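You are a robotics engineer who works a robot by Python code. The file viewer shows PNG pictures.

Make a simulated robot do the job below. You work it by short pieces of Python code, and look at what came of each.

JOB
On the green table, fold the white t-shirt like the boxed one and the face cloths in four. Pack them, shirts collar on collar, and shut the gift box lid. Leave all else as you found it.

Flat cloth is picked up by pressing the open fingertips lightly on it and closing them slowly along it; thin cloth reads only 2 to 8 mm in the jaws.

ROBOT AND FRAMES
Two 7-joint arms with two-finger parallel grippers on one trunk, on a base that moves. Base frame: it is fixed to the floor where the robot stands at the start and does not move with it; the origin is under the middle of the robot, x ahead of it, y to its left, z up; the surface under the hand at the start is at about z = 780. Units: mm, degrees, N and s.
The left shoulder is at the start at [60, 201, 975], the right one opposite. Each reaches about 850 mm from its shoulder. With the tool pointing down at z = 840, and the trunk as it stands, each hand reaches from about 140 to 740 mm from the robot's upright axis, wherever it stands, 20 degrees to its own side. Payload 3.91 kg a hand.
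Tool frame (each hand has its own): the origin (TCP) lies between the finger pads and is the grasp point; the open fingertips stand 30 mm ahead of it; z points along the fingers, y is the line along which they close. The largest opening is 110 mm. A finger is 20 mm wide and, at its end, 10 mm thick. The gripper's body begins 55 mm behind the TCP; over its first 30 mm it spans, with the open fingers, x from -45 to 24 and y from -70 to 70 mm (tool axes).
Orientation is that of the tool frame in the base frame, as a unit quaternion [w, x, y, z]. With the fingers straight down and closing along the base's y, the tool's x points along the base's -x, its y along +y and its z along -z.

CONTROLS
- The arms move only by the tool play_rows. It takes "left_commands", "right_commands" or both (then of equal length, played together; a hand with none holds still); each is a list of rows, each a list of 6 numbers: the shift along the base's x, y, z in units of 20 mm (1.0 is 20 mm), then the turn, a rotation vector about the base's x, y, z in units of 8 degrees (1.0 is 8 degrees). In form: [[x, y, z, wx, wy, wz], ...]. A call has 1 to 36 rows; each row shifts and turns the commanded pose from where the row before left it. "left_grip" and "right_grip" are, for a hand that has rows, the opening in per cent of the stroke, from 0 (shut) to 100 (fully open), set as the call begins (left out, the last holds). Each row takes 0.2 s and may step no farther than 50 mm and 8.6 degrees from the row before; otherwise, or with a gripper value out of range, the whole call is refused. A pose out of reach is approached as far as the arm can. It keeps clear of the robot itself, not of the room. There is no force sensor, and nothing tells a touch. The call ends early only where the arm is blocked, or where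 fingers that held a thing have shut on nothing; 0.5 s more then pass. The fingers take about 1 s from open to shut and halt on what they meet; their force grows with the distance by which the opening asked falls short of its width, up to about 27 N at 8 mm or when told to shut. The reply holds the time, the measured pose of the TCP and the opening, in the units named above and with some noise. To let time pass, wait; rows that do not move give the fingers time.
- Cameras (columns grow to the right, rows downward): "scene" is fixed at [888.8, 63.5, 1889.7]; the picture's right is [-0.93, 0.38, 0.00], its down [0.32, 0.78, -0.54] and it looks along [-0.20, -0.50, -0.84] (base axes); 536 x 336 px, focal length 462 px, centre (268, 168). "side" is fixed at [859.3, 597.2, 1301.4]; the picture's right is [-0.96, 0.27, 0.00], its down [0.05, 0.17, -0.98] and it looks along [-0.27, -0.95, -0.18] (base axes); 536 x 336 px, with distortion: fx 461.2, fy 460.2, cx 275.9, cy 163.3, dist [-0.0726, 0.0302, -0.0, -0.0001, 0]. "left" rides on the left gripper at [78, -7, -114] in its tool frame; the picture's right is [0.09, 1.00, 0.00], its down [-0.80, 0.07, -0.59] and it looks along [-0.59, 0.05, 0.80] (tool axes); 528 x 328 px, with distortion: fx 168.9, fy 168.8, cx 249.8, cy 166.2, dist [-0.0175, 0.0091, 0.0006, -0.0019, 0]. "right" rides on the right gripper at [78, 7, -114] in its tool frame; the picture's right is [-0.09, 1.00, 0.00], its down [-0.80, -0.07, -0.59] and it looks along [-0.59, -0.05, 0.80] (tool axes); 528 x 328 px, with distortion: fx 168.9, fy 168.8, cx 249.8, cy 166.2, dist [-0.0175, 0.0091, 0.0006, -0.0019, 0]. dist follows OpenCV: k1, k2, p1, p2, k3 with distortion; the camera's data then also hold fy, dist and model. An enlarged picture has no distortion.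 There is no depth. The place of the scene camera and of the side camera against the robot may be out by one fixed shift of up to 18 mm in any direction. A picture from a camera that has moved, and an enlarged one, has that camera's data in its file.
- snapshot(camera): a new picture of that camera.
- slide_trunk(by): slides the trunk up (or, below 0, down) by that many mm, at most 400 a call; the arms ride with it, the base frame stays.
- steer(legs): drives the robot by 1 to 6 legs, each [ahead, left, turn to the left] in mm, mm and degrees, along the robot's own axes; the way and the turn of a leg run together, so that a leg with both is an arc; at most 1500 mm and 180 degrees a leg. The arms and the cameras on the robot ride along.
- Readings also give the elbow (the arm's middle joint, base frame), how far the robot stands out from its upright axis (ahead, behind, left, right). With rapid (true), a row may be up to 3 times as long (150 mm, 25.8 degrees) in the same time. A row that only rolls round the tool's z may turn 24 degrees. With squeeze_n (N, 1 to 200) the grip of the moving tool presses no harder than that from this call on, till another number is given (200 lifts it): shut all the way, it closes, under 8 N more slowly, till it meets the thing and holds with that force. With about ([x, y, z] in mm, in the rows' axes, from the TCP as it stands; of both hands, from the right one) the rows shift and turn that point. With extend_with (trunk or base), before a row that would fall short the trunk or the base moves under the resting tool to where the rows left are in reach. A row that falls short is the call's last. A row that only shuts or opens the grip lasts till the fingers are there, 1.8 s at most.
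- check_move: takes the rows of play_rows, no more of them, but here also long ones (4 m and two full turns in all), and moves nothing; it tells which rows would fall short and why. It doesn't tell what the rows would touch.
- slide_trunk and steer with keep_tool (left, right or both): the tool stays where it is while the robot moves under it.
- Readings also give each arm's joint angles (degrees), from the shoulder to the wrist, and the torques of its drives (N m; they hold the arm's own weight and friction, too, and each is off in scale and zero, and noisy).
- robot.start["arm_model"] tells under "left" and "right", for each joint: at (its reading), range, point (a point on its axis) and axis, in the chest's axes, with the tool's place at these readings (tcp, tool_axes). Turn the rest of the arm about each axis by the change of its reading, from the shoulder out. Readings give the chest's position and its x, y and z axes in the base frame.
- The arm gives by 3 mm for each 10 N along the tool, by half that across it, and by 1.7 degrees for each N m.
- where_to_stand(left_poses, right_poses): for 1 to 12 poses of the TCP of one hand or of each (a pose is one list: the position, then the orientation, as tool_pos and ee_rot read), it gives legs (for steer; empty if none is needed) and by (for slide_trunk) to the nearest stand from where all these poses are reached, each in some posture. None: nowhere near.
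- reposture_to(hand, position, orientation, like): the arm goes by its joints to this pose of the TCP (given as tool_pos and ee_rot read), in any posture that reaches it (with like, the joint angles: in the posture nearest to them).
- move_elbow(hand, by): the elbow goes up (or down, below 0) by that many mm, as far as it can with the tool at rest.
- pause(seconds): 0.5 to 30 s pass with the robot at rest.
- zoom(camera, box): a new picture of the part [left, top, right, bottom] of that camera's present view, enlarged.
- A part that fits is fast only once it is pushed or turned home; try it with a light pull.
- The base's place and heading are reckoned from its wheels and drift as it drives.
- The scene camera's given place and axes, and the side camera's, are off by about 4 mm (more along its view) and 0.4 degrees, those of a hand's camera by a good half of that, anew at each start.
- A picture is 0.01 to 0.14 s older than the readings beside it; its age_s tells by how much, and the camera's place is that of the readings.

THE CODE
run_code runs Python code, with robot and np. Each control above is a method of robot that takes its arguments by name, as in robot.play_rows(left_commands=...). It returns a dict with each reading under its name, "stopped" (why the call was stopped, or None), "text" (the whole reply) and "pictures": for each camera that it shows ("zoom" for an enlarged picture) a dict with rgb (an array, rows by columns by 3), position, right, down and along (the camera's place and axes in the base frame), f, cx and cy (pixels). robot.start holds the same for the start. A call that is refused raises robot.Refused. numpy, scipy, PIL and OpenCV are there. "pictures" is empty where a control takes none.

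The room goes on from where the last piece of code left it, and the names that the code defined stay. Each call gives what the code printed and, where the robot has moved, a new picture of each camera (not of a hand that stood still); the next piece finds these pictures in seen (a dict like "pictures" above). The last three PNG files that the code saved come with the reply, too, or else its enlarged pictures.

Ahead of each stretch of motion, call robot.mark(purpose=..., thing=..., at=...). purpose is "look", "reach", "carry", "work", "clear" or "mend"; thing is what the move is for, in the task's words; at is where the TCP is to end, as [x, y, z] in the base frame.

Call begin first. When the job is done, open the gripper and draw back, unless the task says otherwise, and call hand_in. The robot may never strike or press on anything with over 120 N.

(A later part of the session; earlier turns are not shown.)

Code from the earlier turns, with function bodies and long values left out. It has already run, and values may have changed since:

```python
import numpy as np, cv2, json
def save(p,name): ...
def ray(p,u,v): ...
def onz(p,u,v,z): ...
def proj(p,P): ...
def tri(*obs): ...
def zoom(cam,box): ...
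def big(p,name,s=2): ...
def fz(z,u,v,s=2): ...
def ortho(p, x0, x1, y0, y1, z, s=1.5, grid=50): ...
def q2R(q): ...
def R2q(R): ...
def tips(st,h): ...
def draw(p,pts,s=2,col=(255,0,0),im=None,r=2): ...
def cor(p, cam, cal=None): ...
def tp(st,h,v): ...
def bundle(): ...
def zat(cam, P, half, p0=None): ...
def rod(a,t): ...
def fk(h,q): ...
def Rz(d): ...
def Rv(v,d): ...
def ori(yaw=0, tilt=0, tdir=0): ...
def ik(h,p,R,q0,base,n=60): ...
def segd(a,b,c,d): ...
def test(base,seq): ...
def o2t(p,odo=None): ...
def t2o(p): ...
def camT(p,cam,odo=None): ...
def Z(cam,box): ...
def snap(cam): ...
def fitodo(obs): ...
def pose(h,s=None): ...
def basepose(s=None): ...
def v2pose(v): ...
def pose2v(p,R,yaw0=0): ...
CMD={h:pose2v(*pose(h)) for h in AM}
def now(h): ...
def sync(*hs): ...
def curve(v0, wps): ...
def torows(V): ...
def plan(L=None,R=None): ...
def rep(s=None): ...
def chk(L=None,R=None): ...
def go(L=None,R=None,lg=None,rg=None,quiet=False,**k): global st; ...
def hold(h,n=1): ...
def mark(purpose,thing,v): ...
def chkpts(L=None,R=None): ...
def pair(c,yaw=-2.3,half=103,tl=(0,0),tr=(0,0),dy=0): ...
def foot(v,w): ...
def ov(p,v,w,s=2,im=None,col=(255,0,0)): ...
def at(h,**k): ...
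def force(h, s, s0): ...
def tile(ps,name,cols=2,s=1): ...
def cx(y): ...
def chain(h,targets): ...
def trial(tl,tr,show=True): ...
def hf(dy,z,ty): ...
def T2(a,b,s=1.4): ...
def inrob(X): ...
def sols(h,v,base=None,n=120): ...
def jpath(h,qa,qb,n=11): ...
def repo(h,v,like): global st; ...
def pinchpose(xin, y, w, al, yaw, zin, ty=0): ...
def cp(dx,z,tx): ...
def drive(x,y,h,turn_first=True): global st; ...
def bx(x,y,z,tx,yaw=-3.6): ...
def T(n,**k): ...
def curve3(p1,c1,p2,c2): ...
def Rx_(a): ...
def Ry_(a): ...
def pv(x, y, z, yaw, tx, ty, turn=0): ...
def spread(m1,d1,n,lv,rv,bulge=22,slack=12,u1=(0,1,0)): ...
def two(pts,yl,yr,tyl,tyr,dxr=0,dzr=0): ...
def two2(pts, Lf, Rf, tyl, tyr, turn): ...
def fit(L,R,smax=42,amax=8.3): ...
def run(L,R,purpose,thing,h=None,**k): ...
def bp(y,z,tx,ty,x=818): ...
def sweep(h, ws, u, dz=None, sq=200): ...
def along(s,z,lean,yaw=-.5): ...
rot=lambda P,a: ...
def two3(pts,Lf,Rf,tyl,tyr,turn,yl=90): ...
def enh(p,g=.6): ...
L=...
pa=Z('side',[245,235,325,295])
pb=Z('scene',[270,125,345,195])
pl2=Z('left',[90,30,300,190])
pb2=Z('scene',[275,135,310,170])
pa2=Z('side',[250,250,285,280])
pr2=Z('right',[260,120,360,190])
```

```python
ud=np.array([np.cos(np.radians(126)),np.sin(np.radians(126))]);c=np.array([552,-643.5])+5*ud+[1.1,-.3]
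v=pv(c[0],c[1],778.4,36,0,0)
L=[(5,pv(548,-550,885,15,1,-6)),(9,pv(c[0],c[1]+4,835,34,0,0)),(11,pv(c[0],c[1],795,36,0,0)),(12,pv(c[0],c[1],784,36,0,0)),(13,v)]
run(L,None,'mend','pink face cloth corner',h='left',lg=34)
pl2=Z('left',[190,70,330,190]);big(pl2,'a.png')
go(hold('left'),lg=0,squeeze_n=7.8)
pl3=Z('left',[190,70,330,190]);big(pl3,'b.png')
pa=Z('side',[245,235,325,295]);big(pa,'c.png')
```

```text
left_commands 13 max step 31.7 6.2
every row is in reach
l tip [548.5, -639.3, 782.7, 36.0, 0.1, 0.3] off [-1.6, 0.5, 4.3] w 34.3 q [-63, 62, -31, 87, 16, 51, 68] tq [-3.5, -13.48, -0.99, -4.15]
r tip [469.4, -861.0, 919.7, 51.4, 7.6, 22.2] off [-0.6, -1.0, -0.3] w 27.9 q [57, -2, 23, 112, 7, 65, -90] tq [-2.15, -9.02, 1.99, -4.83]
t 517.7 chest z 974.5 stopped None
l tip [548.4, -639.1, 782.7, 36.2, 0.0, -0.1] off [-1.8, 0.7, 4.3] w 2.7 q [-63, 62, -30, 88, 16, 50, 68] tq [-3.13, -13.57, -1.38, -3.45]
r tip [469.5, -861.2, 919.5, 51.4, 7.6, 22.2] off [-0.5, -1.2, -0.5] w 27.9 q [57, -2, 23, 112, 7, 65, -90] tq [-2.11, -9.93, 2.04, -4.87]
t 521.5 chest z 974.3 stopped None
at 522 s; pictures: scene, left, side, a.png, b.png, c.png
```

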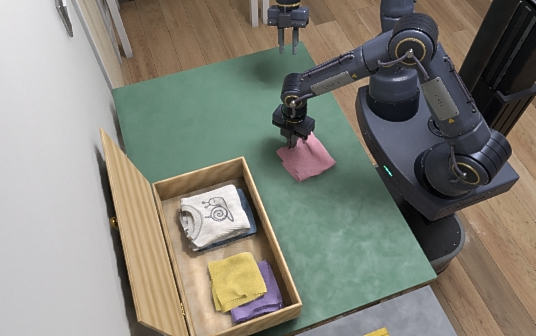

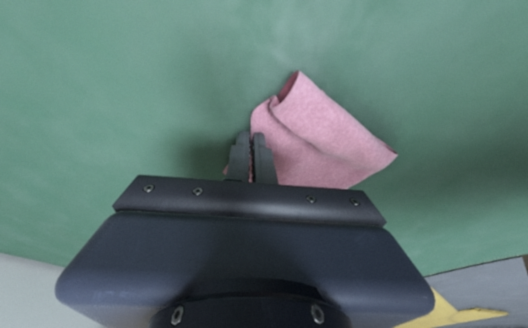

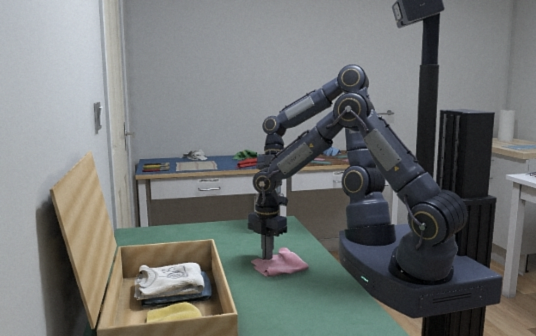

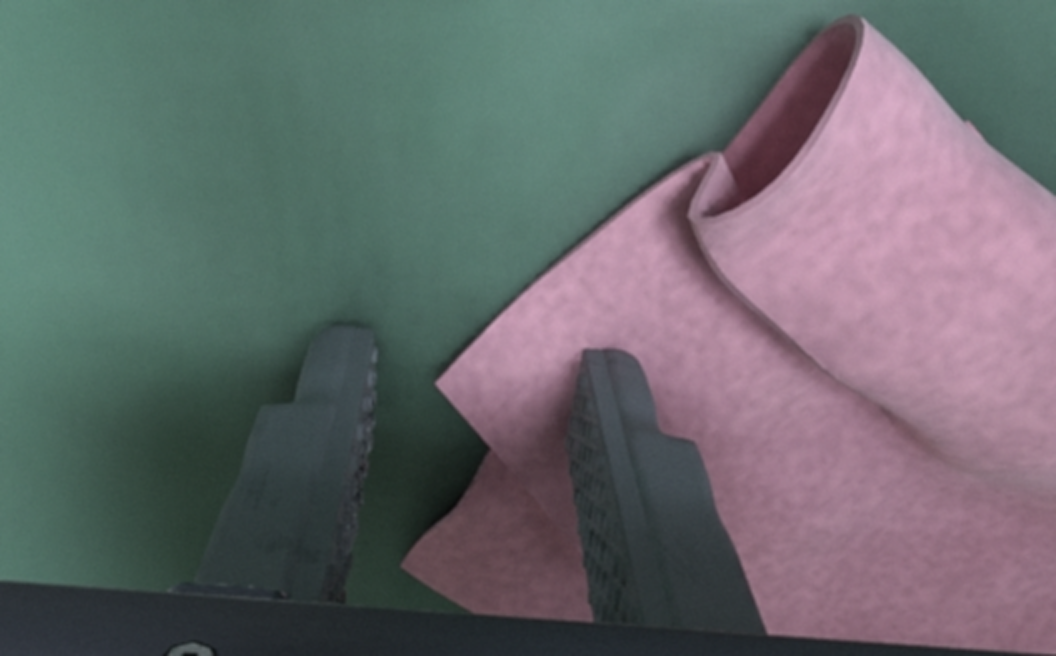

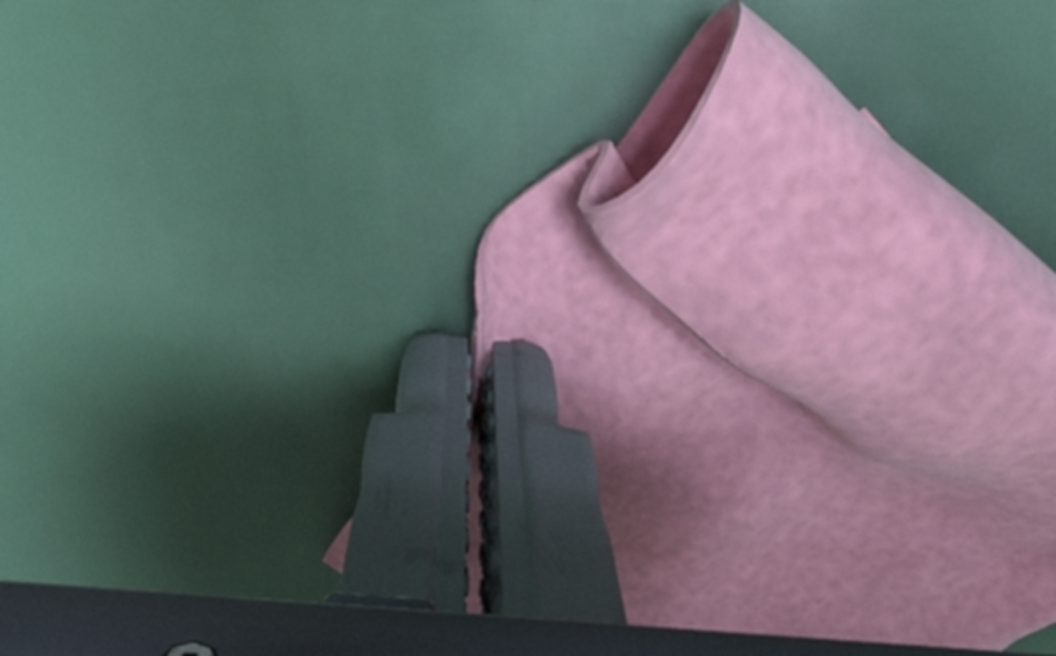

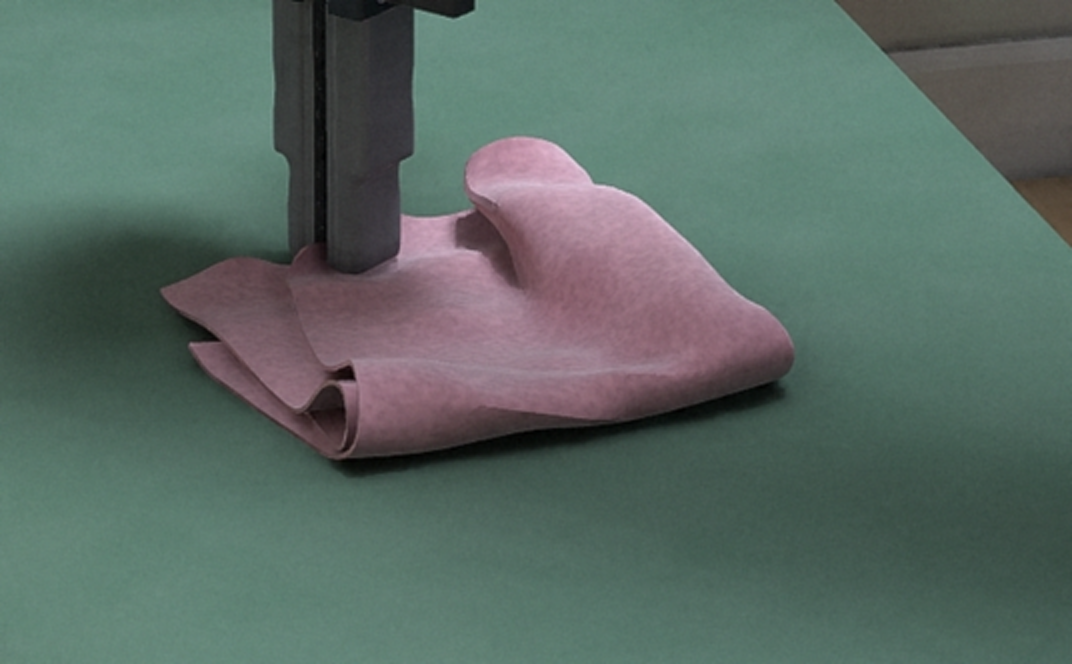

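```python
L=[(2,pv(546,-634,808,36,0,0)),(6,pv(522,-590,865,50,0,-10)),(11,pv(490,-520,890,72,0,-24)),(14,pv(490,-520,890,72,0,-24))]
R=[(4,CMD['right'].copy()),(9,pv(540,-770,895,49,5,16)),(14,pv(598,-650,842,46,0,5))]
run(L,R,'mend','pink face cloth second corner',rg=34,squeeze_n=200)
pa=Z('side',[230,220,325,295]); pb=Z('scene',[260,110,345,195]); pr2=Z('right',[170,50,350,190])
big(pa,'a.png');big(pb,'b.png');big(pr2,'c.png')
```

```text
left_commands 14 max step 22.8 6.8
right_commands 14 max step 36.1 3.1
every row is in reach
l tip [488.4, -519.3, 891.5, 72.0, -0.3, -23.9] off [-1.6, 0.7, 1.5] w 2.4 q [-62, 24, -41, 120, 28, 44, 75] tq [-3.09, -7.26, 0.2, -5.32]
r tip [597.8, -650.1, 841.0, 46.2, 0.1, 4.9] off [-0.2, -0.1, -1.0] w 34.0 q [10, 34, 29, 103, -37, 58, -8] tq [-6.23, -14.81, 4.41, -3.98]
t 524.8 chest z 974.5 stopped None
at 525 s; pictures: scene, right, left, side, a.png, b.png, c.png
```

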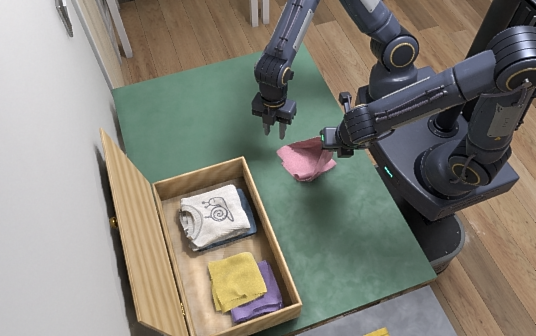

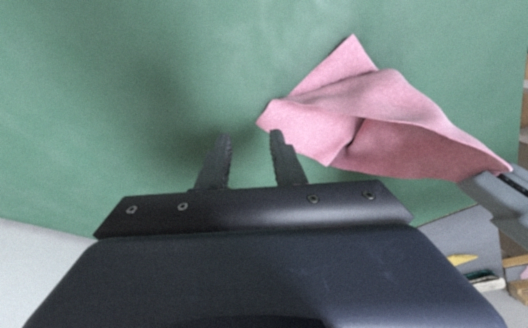

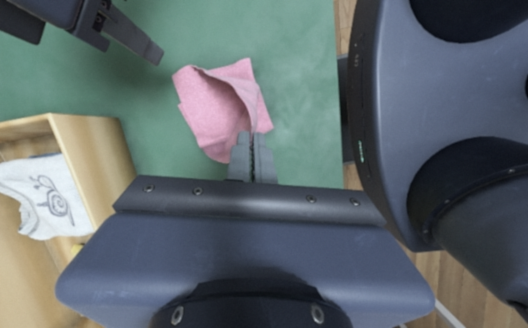

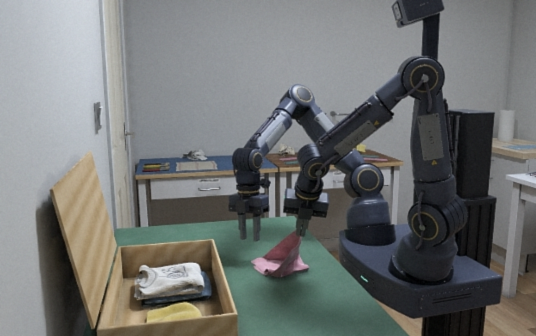

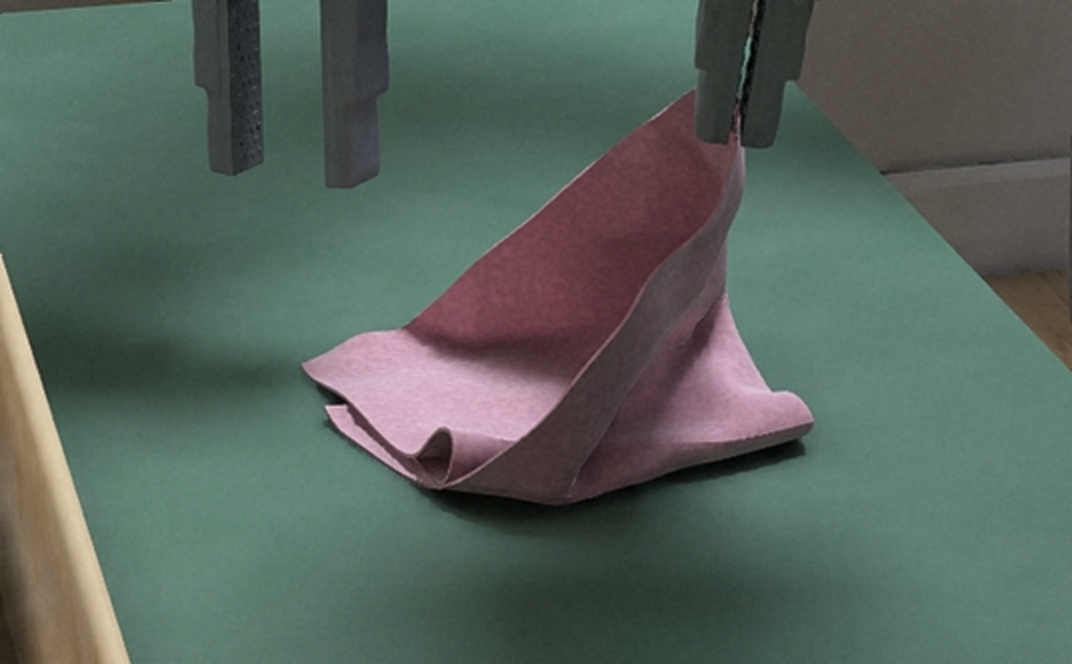

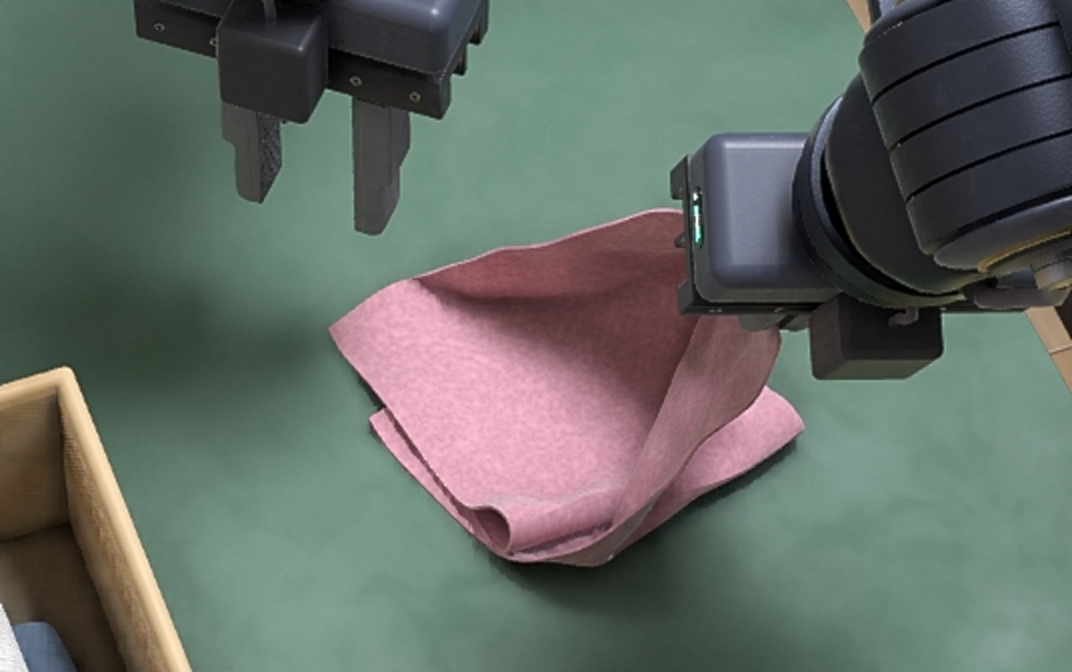

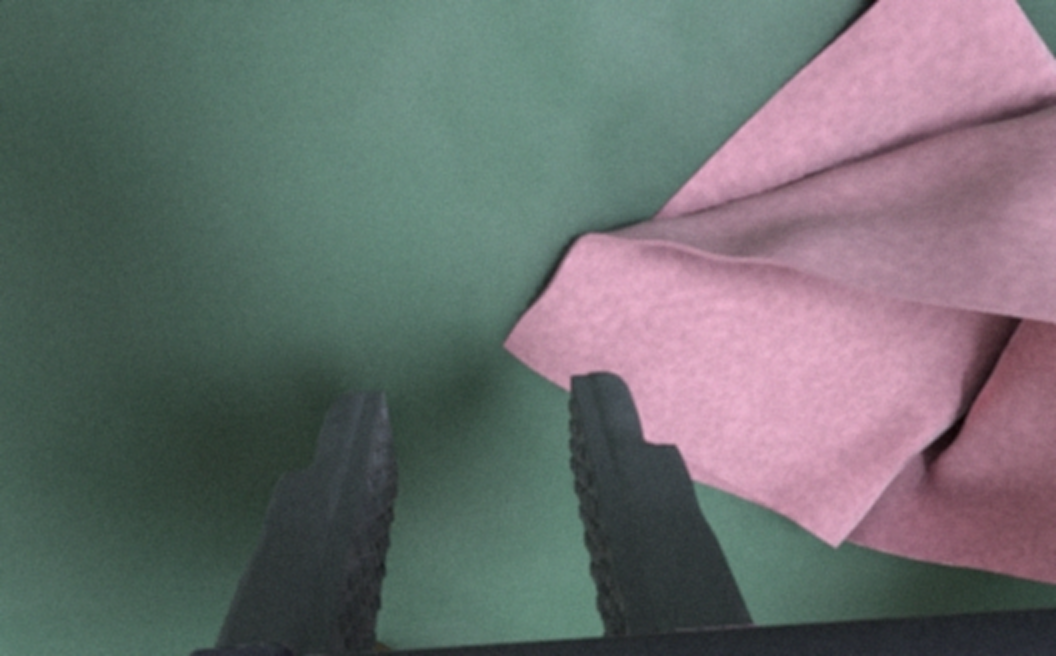

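```python
P3=T('L3',pa=(303,366),pb=(329,329),pr2=(504,345))
a=onz(*fz(pr2,582,236),784);b=onz(*fz(pr2,690,478),784);p=onz(*fz(pr2,504,345),782)
az=lambda q:np.degrees(np.arctan2(q[1]-p[1],q[0]-p[0]))%360
print(p.round(1),a.round(),b.round(),az(a),az(b))
th=(az(a)+az(b))/2;ud=np.array([np.cos(np.radians(th)),np.sin(np.radians(th))]);c=p[:2]+5*ud+[.3,0]
v=pv(c[0],c[1],778.4,th-90,0,0);print(v)
R=[(2,pv(c[0],c[1]-3,812,th-90,0,1)),(3,pv(c[0],c[1],792,th-90,0,0)),(4,pv(c[0],c[1],783,th-90,0,0)),(5,v)]
run(None,R,'mend','pink face cloth second corner')
pr3=Z('right',[190,70,330,190]);big(pr3,'a.png')
go(None,hold('right'),rg=0,squeeze_n=7.8)
pr4=Z('right',[190,70,330,190]);big(pr4,'b.png')
pa=Z('side',[230,220,325,295]);big(pa,'c.png')
```

```text
L3 [599.0, -634.0, 778.0] [0.7, 0.8, 0.4]
[ 598.4 -635.3  782. ] [ 565. -641.  784.] [ 594. -564.  784.] 188.92396433161525 93.83318142650683
[ 594.84237778 -632.19425068  778.4          51.37857288    0.
    0.        ]
right_commands 5 max step 20.3 3.6
every row is in reach
l tip [488.4, -519.4, 891.7, 72.0, -0.3, -24.0] off [-1.6, 0.6, 1.7] w 2.4 q [-62, 24, -41, 119, 28, 44, 75] tq [-2.77, -6.48, 0.43, -5.29]
r tip [594.8, -632.4, 781.9, 51.3, 0.0, 0.3] off [-0.1, -0.3, 3.5] w 34.0 q [5, 42, 25, 104, -47, 53, -2] tq [-4.77, -10.39, 3.17, -2.33]
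t 526.1 chest z 974.7 stopped None
l tip [488.4, -519.2, 891.6, 72.0, -0.3, -24.0] off [-1.6, 0.8, 1.6] w 2.4 q [-62, 24, -41, 119, 28, 44, 75] tq [-3.22, -6.86, 0.16, -5.46]
r tip [594.5, -631.4, 781.9, 51.4, -0.2, 0.2] off [-0.3, 0.8, 3.5] w 1.7 q [4, 42, 25, 104, -47, 54, -2] tq [-4.79, -11.58, 2.08, -2.68]
t 528.9 chest z 974.4 stopped None
at 529 s; pictures: scene, right, side, a.png, b.png, c.png
```

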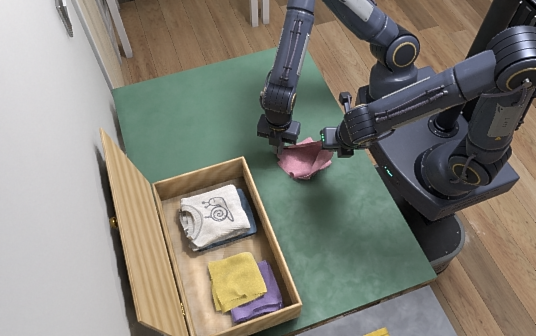

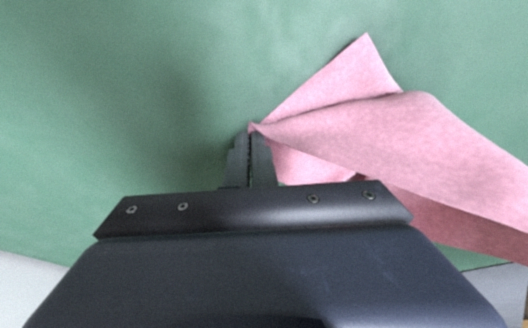

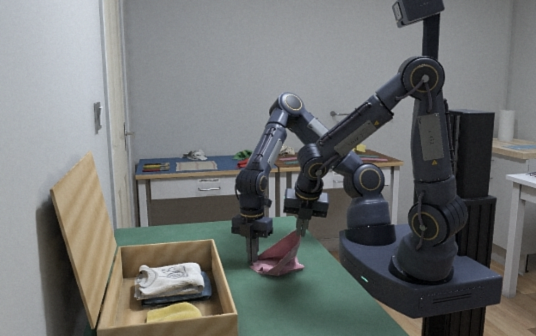

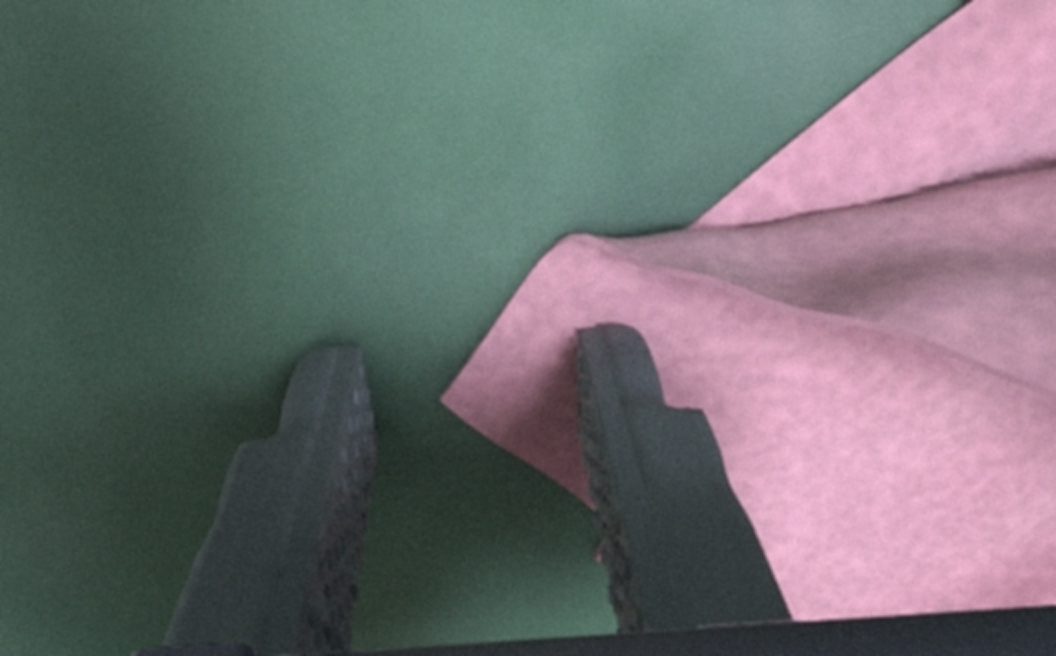

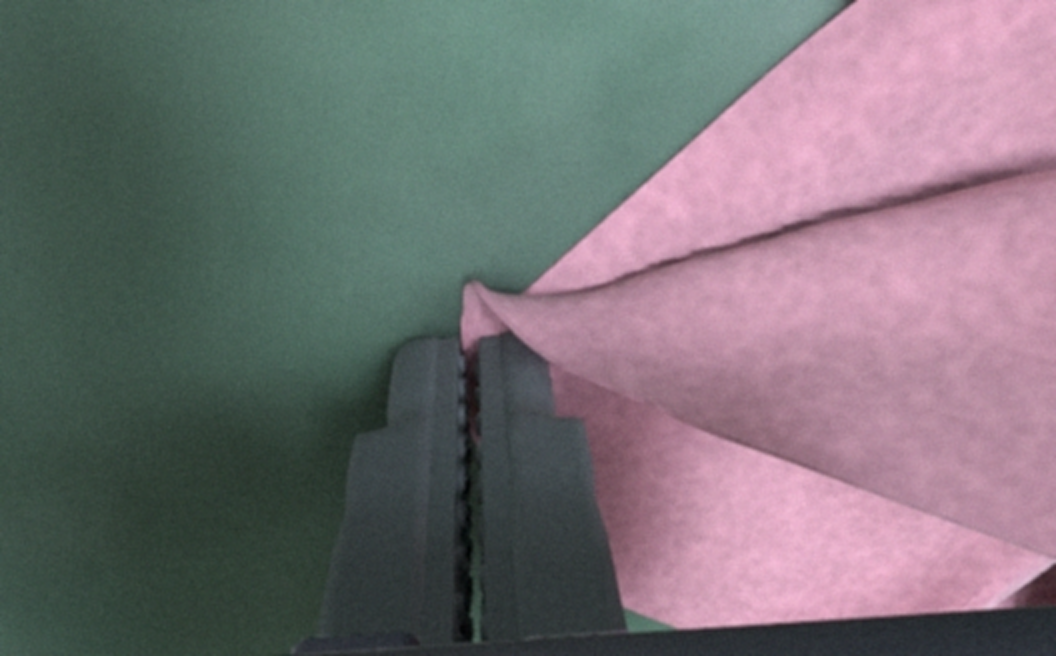

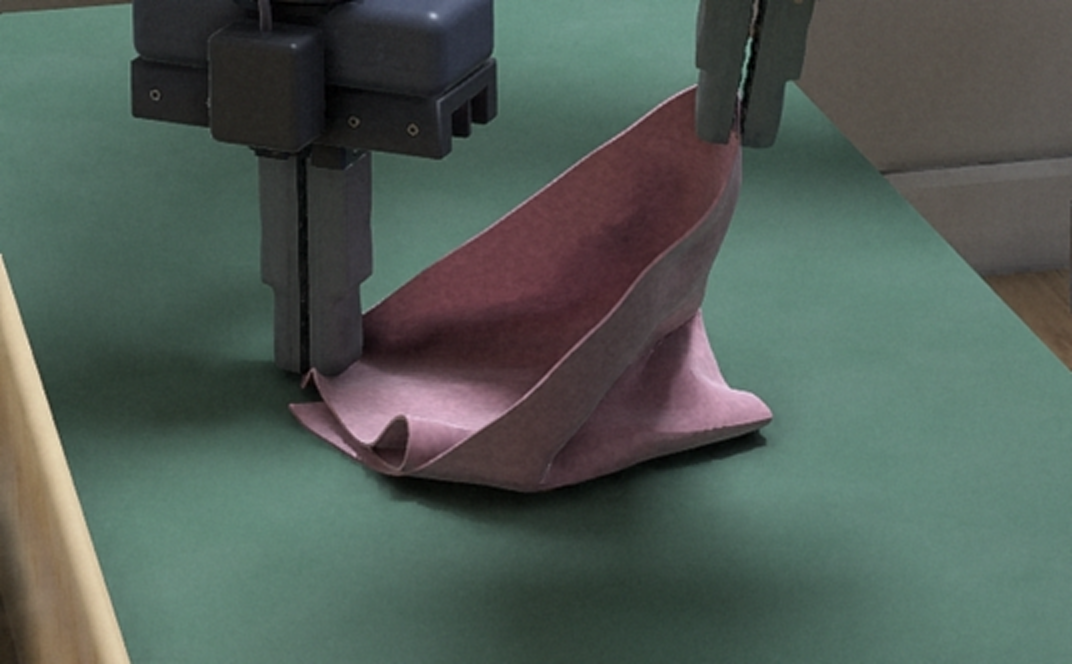

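```python
R=[(2,pv(594,-633,800,50,0,0)),(4,pv(592,-640,828,42,0,3))]
run(None,R,'mend','pink face cloth',squeeze_n=200)
pr4=Z('right',[190,70,330,190]);big(pr4,'b.png')
pa=Z('side',[230,220,325,295]);big(pa,'c.png')
```

```text
right_commands 4 max step 16.6 4.3
every row is in reach
l tip [488.5, -519.2, 891.6, 72.0, -0.3, -23.9] off [-1.5, 0.8, 1.6] w 2.4 q [-62, 24, -41, 119, 28, 44, 75] tq [-3.23, -6.4, 0.11, -5.6]
r tip [592.0, -641.1, 827.7, 41.7, 0.4, 3.2] off [-0.0, -1.1, -0.3] w 1.7 q [7, 35, 27, 104, -39, 56, 0] tq [-6.33, -14.01, 4.46, -4.04]
t 530.4 chest z 974.4 stopped None
at 531 s; pictures: scene, right, side, b.png, c.png
```

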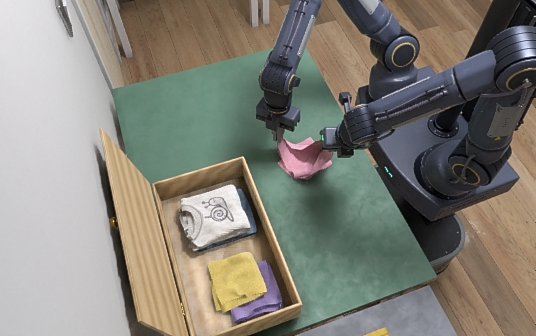

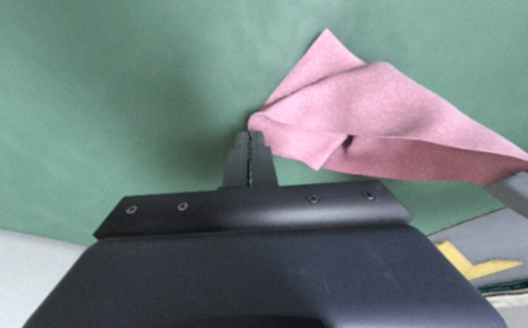

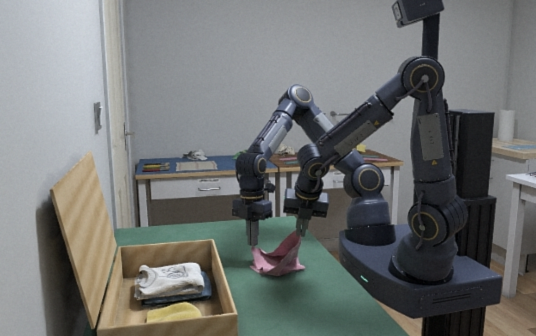

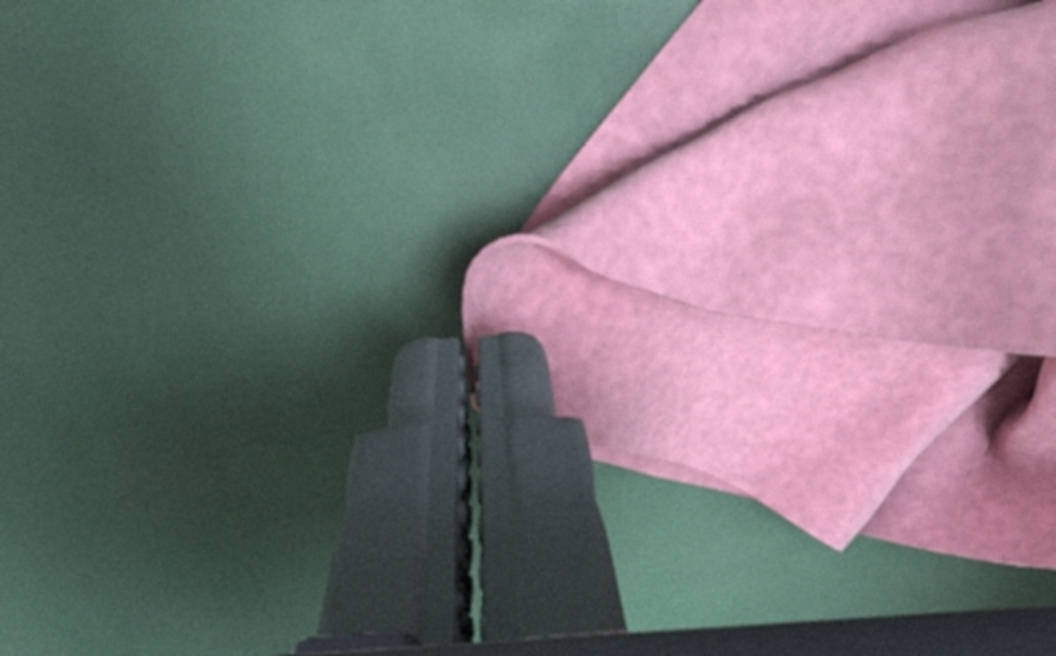

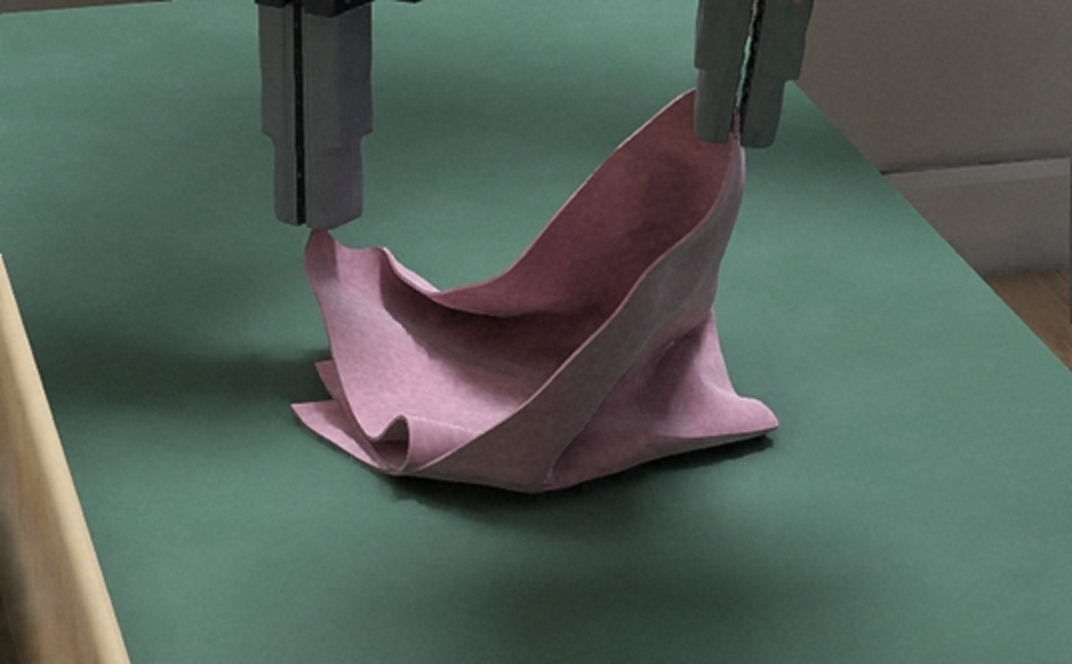

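```python
L=[(5,pv(508,-526,930,78,0,-25)),(11,pv(550,-543,1000,85,0,-27)),(18,pv(588,-562,1050,90,0,-28))]
R=[(5,pv(590,-668,892,8,0,10)),(11,pv(589,-722,985,-38,0,19)),(18,pv(588,-778,1052,-90,0,28))]
run(L,R,'mend','pink face cloth')
robot.pause(seconds=1.0)
pa=Z('side',[215,150,315,280]); pb=Z('scene',[240,40,350,175])
big(pa,'a.png');big(pb,'b.png')
tile([snap('left'),snap('right')],'c.png',cols=2,s=1)
```

```text
left_commands 20 max step 15.6 1.3
right_commands 20 max step 20.1 8.3
every row is in reach
time: 532.9
left_tool_pos: [534.3, -531.1, 999.9]
left_ee_rot: [-0.148, -0.636, 0.738, -0.17]
left_width: 2.4
left_joint angles: [-64.7, 22.7, -45.0, 104.2, 25.0, 59.1, 91.8]
left_joint torques: [-3.35, -7.47, 0.13, -6.2, 0.55, -0.16, -0.03]
left_elbow: [270.0, -327.0, 1308.0]
right_tool_pos: [591.6, -718.5, 977.0]
right_ee_rot: [-0.022, 0.165, 0.977, 0.13]
right_width: 0.0
right_joint angles: [12.8, 17.7, 21.9, 96.2, -12.3, 68.7, 31.1]
right_joint torques: [-5.43, -11.71, 3.23, -5.44, 0.49, 0.07, 0.05]
right_elbow: [305.0, -859.0, 1269.0]
left joints allow a turn about the tool's z of: [290.0, -110.0]
right joints allow a turn about the tool's z of: [150.0, -250.0]
trunk travel left (down, up): [-419.0, 171.0]
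robot x, y, heading: [149.3, -521.9, -0.8]
stands out: [490.0, 290.0, 290.0, 410.0]
chest position: [152.0, -523.3, 974.4]
chest axes: [[0.9999, -0.0167, -0.0015], [0.0167, 0.9999, 0.0005], [0.0015, -0.0006, 1.0]]
stopped in row 10 (right hand): the held thing left the tool; the commanded pose is now the measured one
l tip [530.0, -534.3, 972.9, 82.2, 0.2, -26.1] off [-58.0, 27.7, -77.1] w 2.4 q [-65, 23, -45, 104, 25, 59, 92] tq [-3.35, -7.47, 0.13, -6.2]
r tip [589.4, -700.0, 948.0, -18.5, -0.2, 15.2] off [1.4, 78.0, -104.0] w 0.0 q [13, 18, 22, 96, -12, 69, 31] tq [-5.43, -11.71, 3.23, -5.44]
t 532.9 chest z 974.4 stopped stopped in row 10 (right hand): the held thing left the tool; the commanded pose is now the measured one
at 534 s; pictures: scene, right, left, side, a.png, b.png, c.png
```

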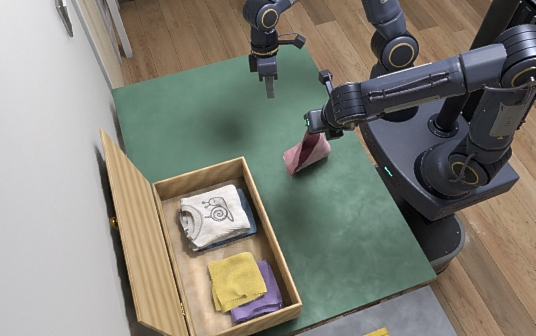

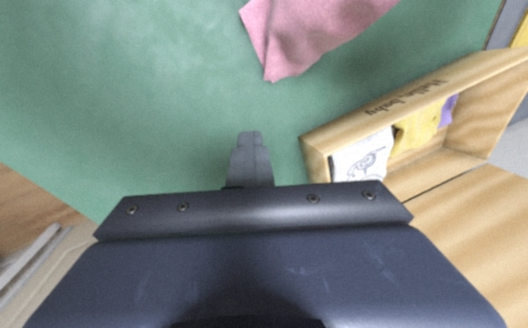

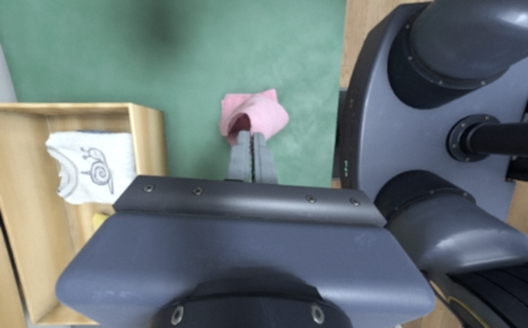

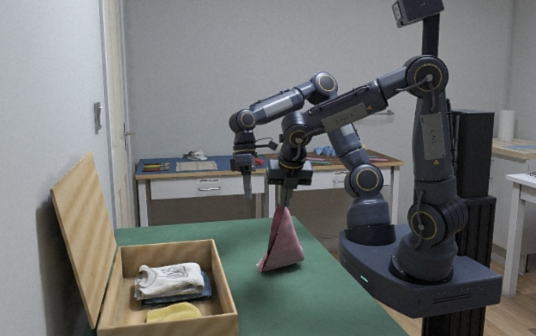

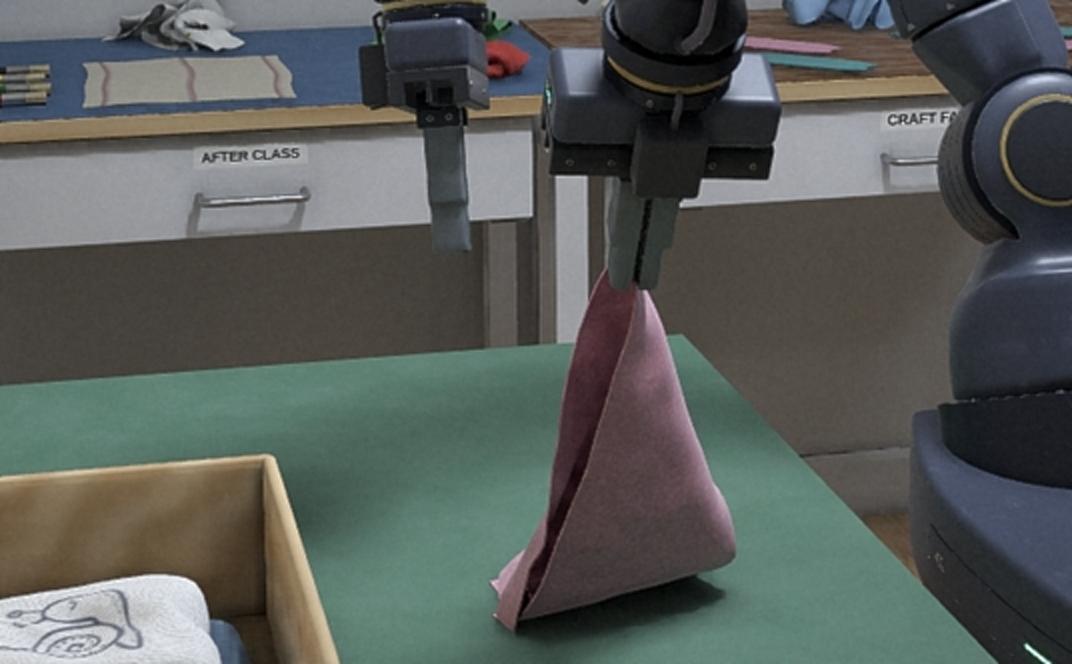

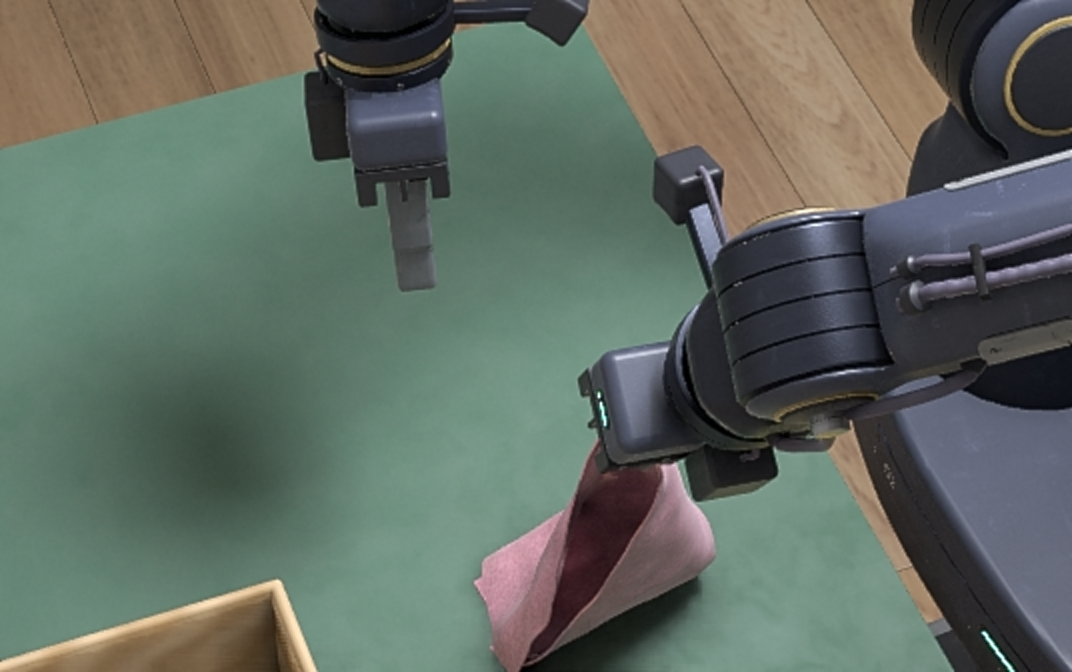

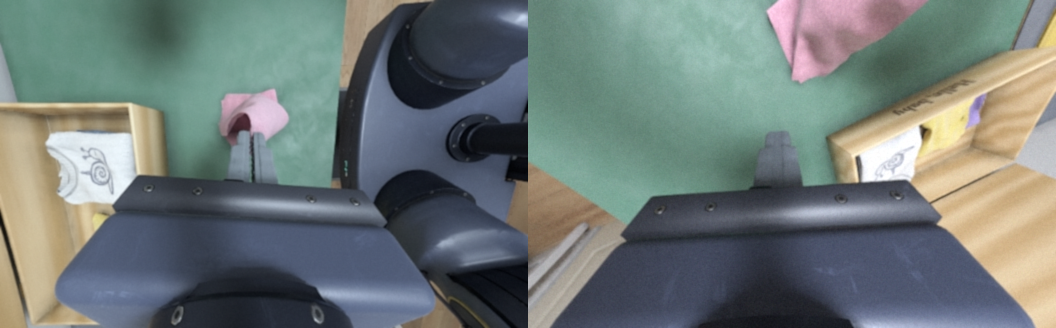

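```python
st=robot.pause(seconds=0.5)
for h in('left','right'): CMD[h]=now(h).copy()
print(CMD)
pa=Z('side',[240,235,310,290]); pb=Z('scene',[270,130,335,190]); pr2=Z('right',[215,0,400,110])
big(pa,'a.png');big(pb,'b.png');big(pr2,'c.png')
```

```text
{'left': array([ 5.29888353e+02, -5.34341276e+02,  9.72748411e+02,  8.22099279e+01,
        1.87837363e-01, -2.60525640e+01]), 'right': array([ 5.89433914e+02, -7.00095509e+02,  9.48146248e+02, -1.85846814e+01,
       -2.89055824e-01,  1.51735062e+01])}
at 535 s; pictures: scene, side, a.png, b.png, c.png
```

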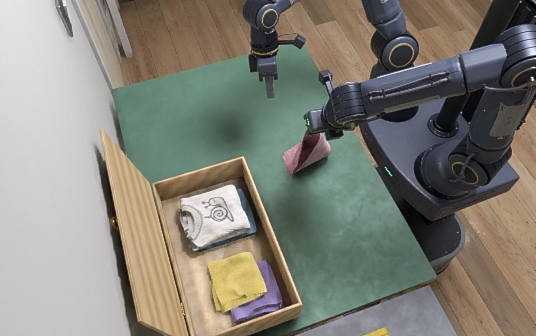

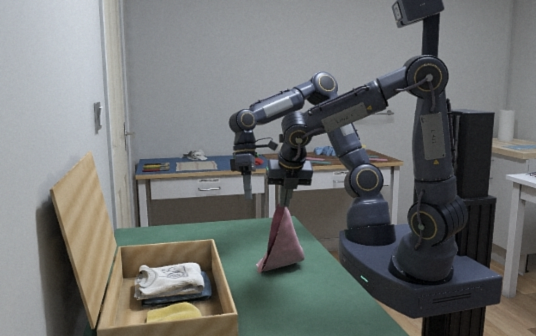

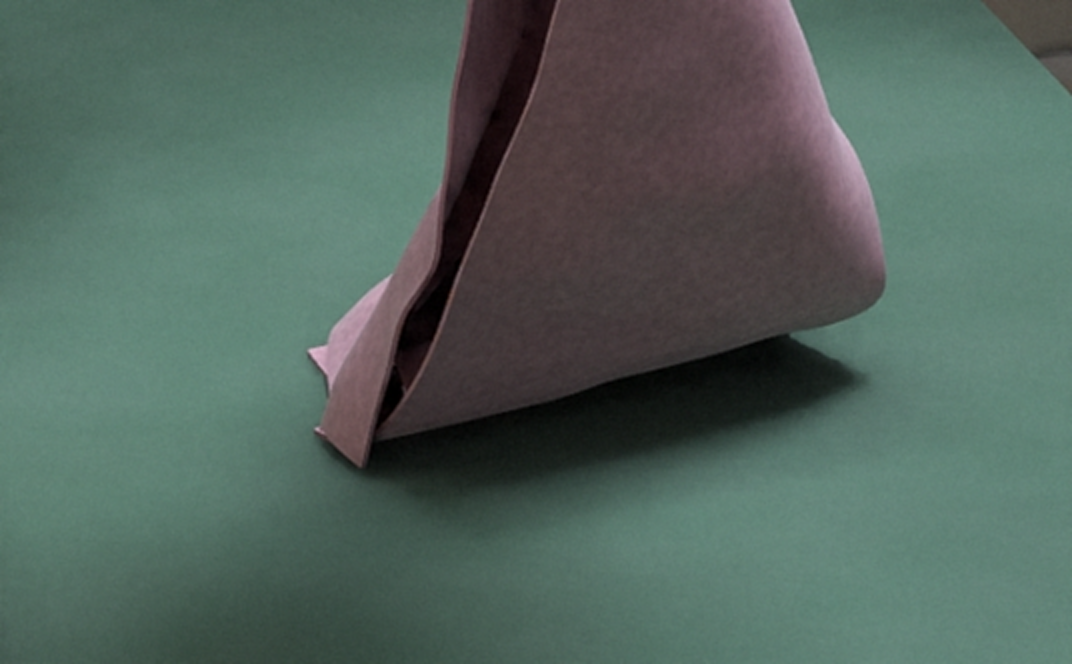

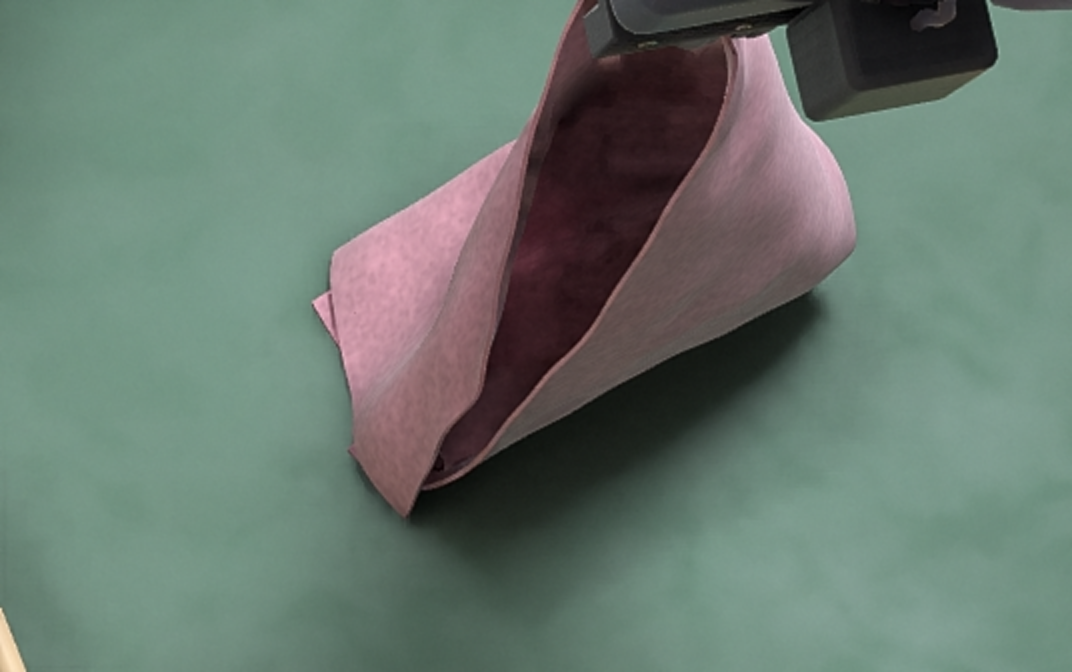

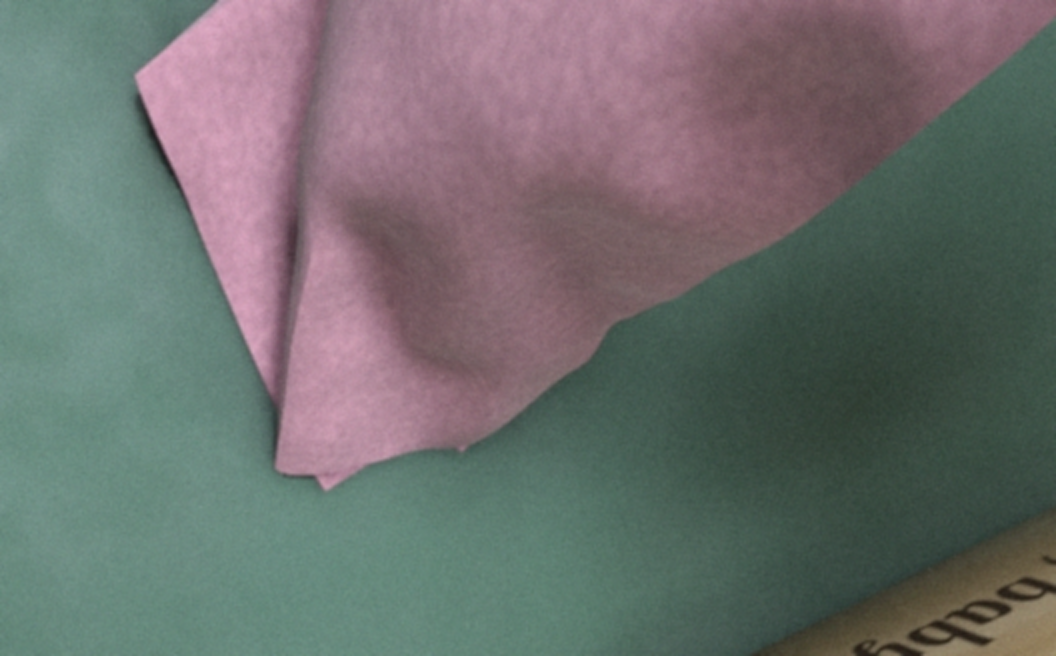

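```python
L=[(4,pv(535,-540,1035,72,0,-18)),(10,pv(550,-580,1115,40,0,-7)),(18,pv(570,-640,1140,-5,0,0))]
R=[(5,pv(580,-770,955,15,0,27)),(11,pv(565,-825,945,55,0,50)),(18,pv(556,-810,920,90,0,75))]
run(L,R,'mend','pink face cloth second corner',rg=46)
robot.pause(seconds=1.2)
pa=Z('side',[215,130,315,280]); pb=Z('scene',[240,40,350,175]); prA=Z('right',[170,40,350,195])
big(pa,'a.png');big(pb,'b.png');big(prA,'c.png')
```

```text
left_commands 18 max step 18.8 7.0
right_commands 18 max step 17.8 8.3
every row is in reach
l tip [570.5, -641.0, 1140.2, -5.1, -0.0, -0.1] off [0.5, -1.0, 0.2] w 2.4 q [-57, 52, -25, 29, 4, 114, 35] tq [-4.14, -16.37, -0.18, -6.19]
r tip [555.3, -810.4, 919.4, 90.2, -0.1, 75.3] off [-0.7, -0.4, -0.6] w 46.2 q [66, 40, 40, 87, 22, 89, -124] tq [-4.63, -17.98, 4.74, -2.87]
t 538.7 chest z 974.4 stopped None
at 540 s; pictures: scene, right, left, side, a.png, b.png, c.png
```

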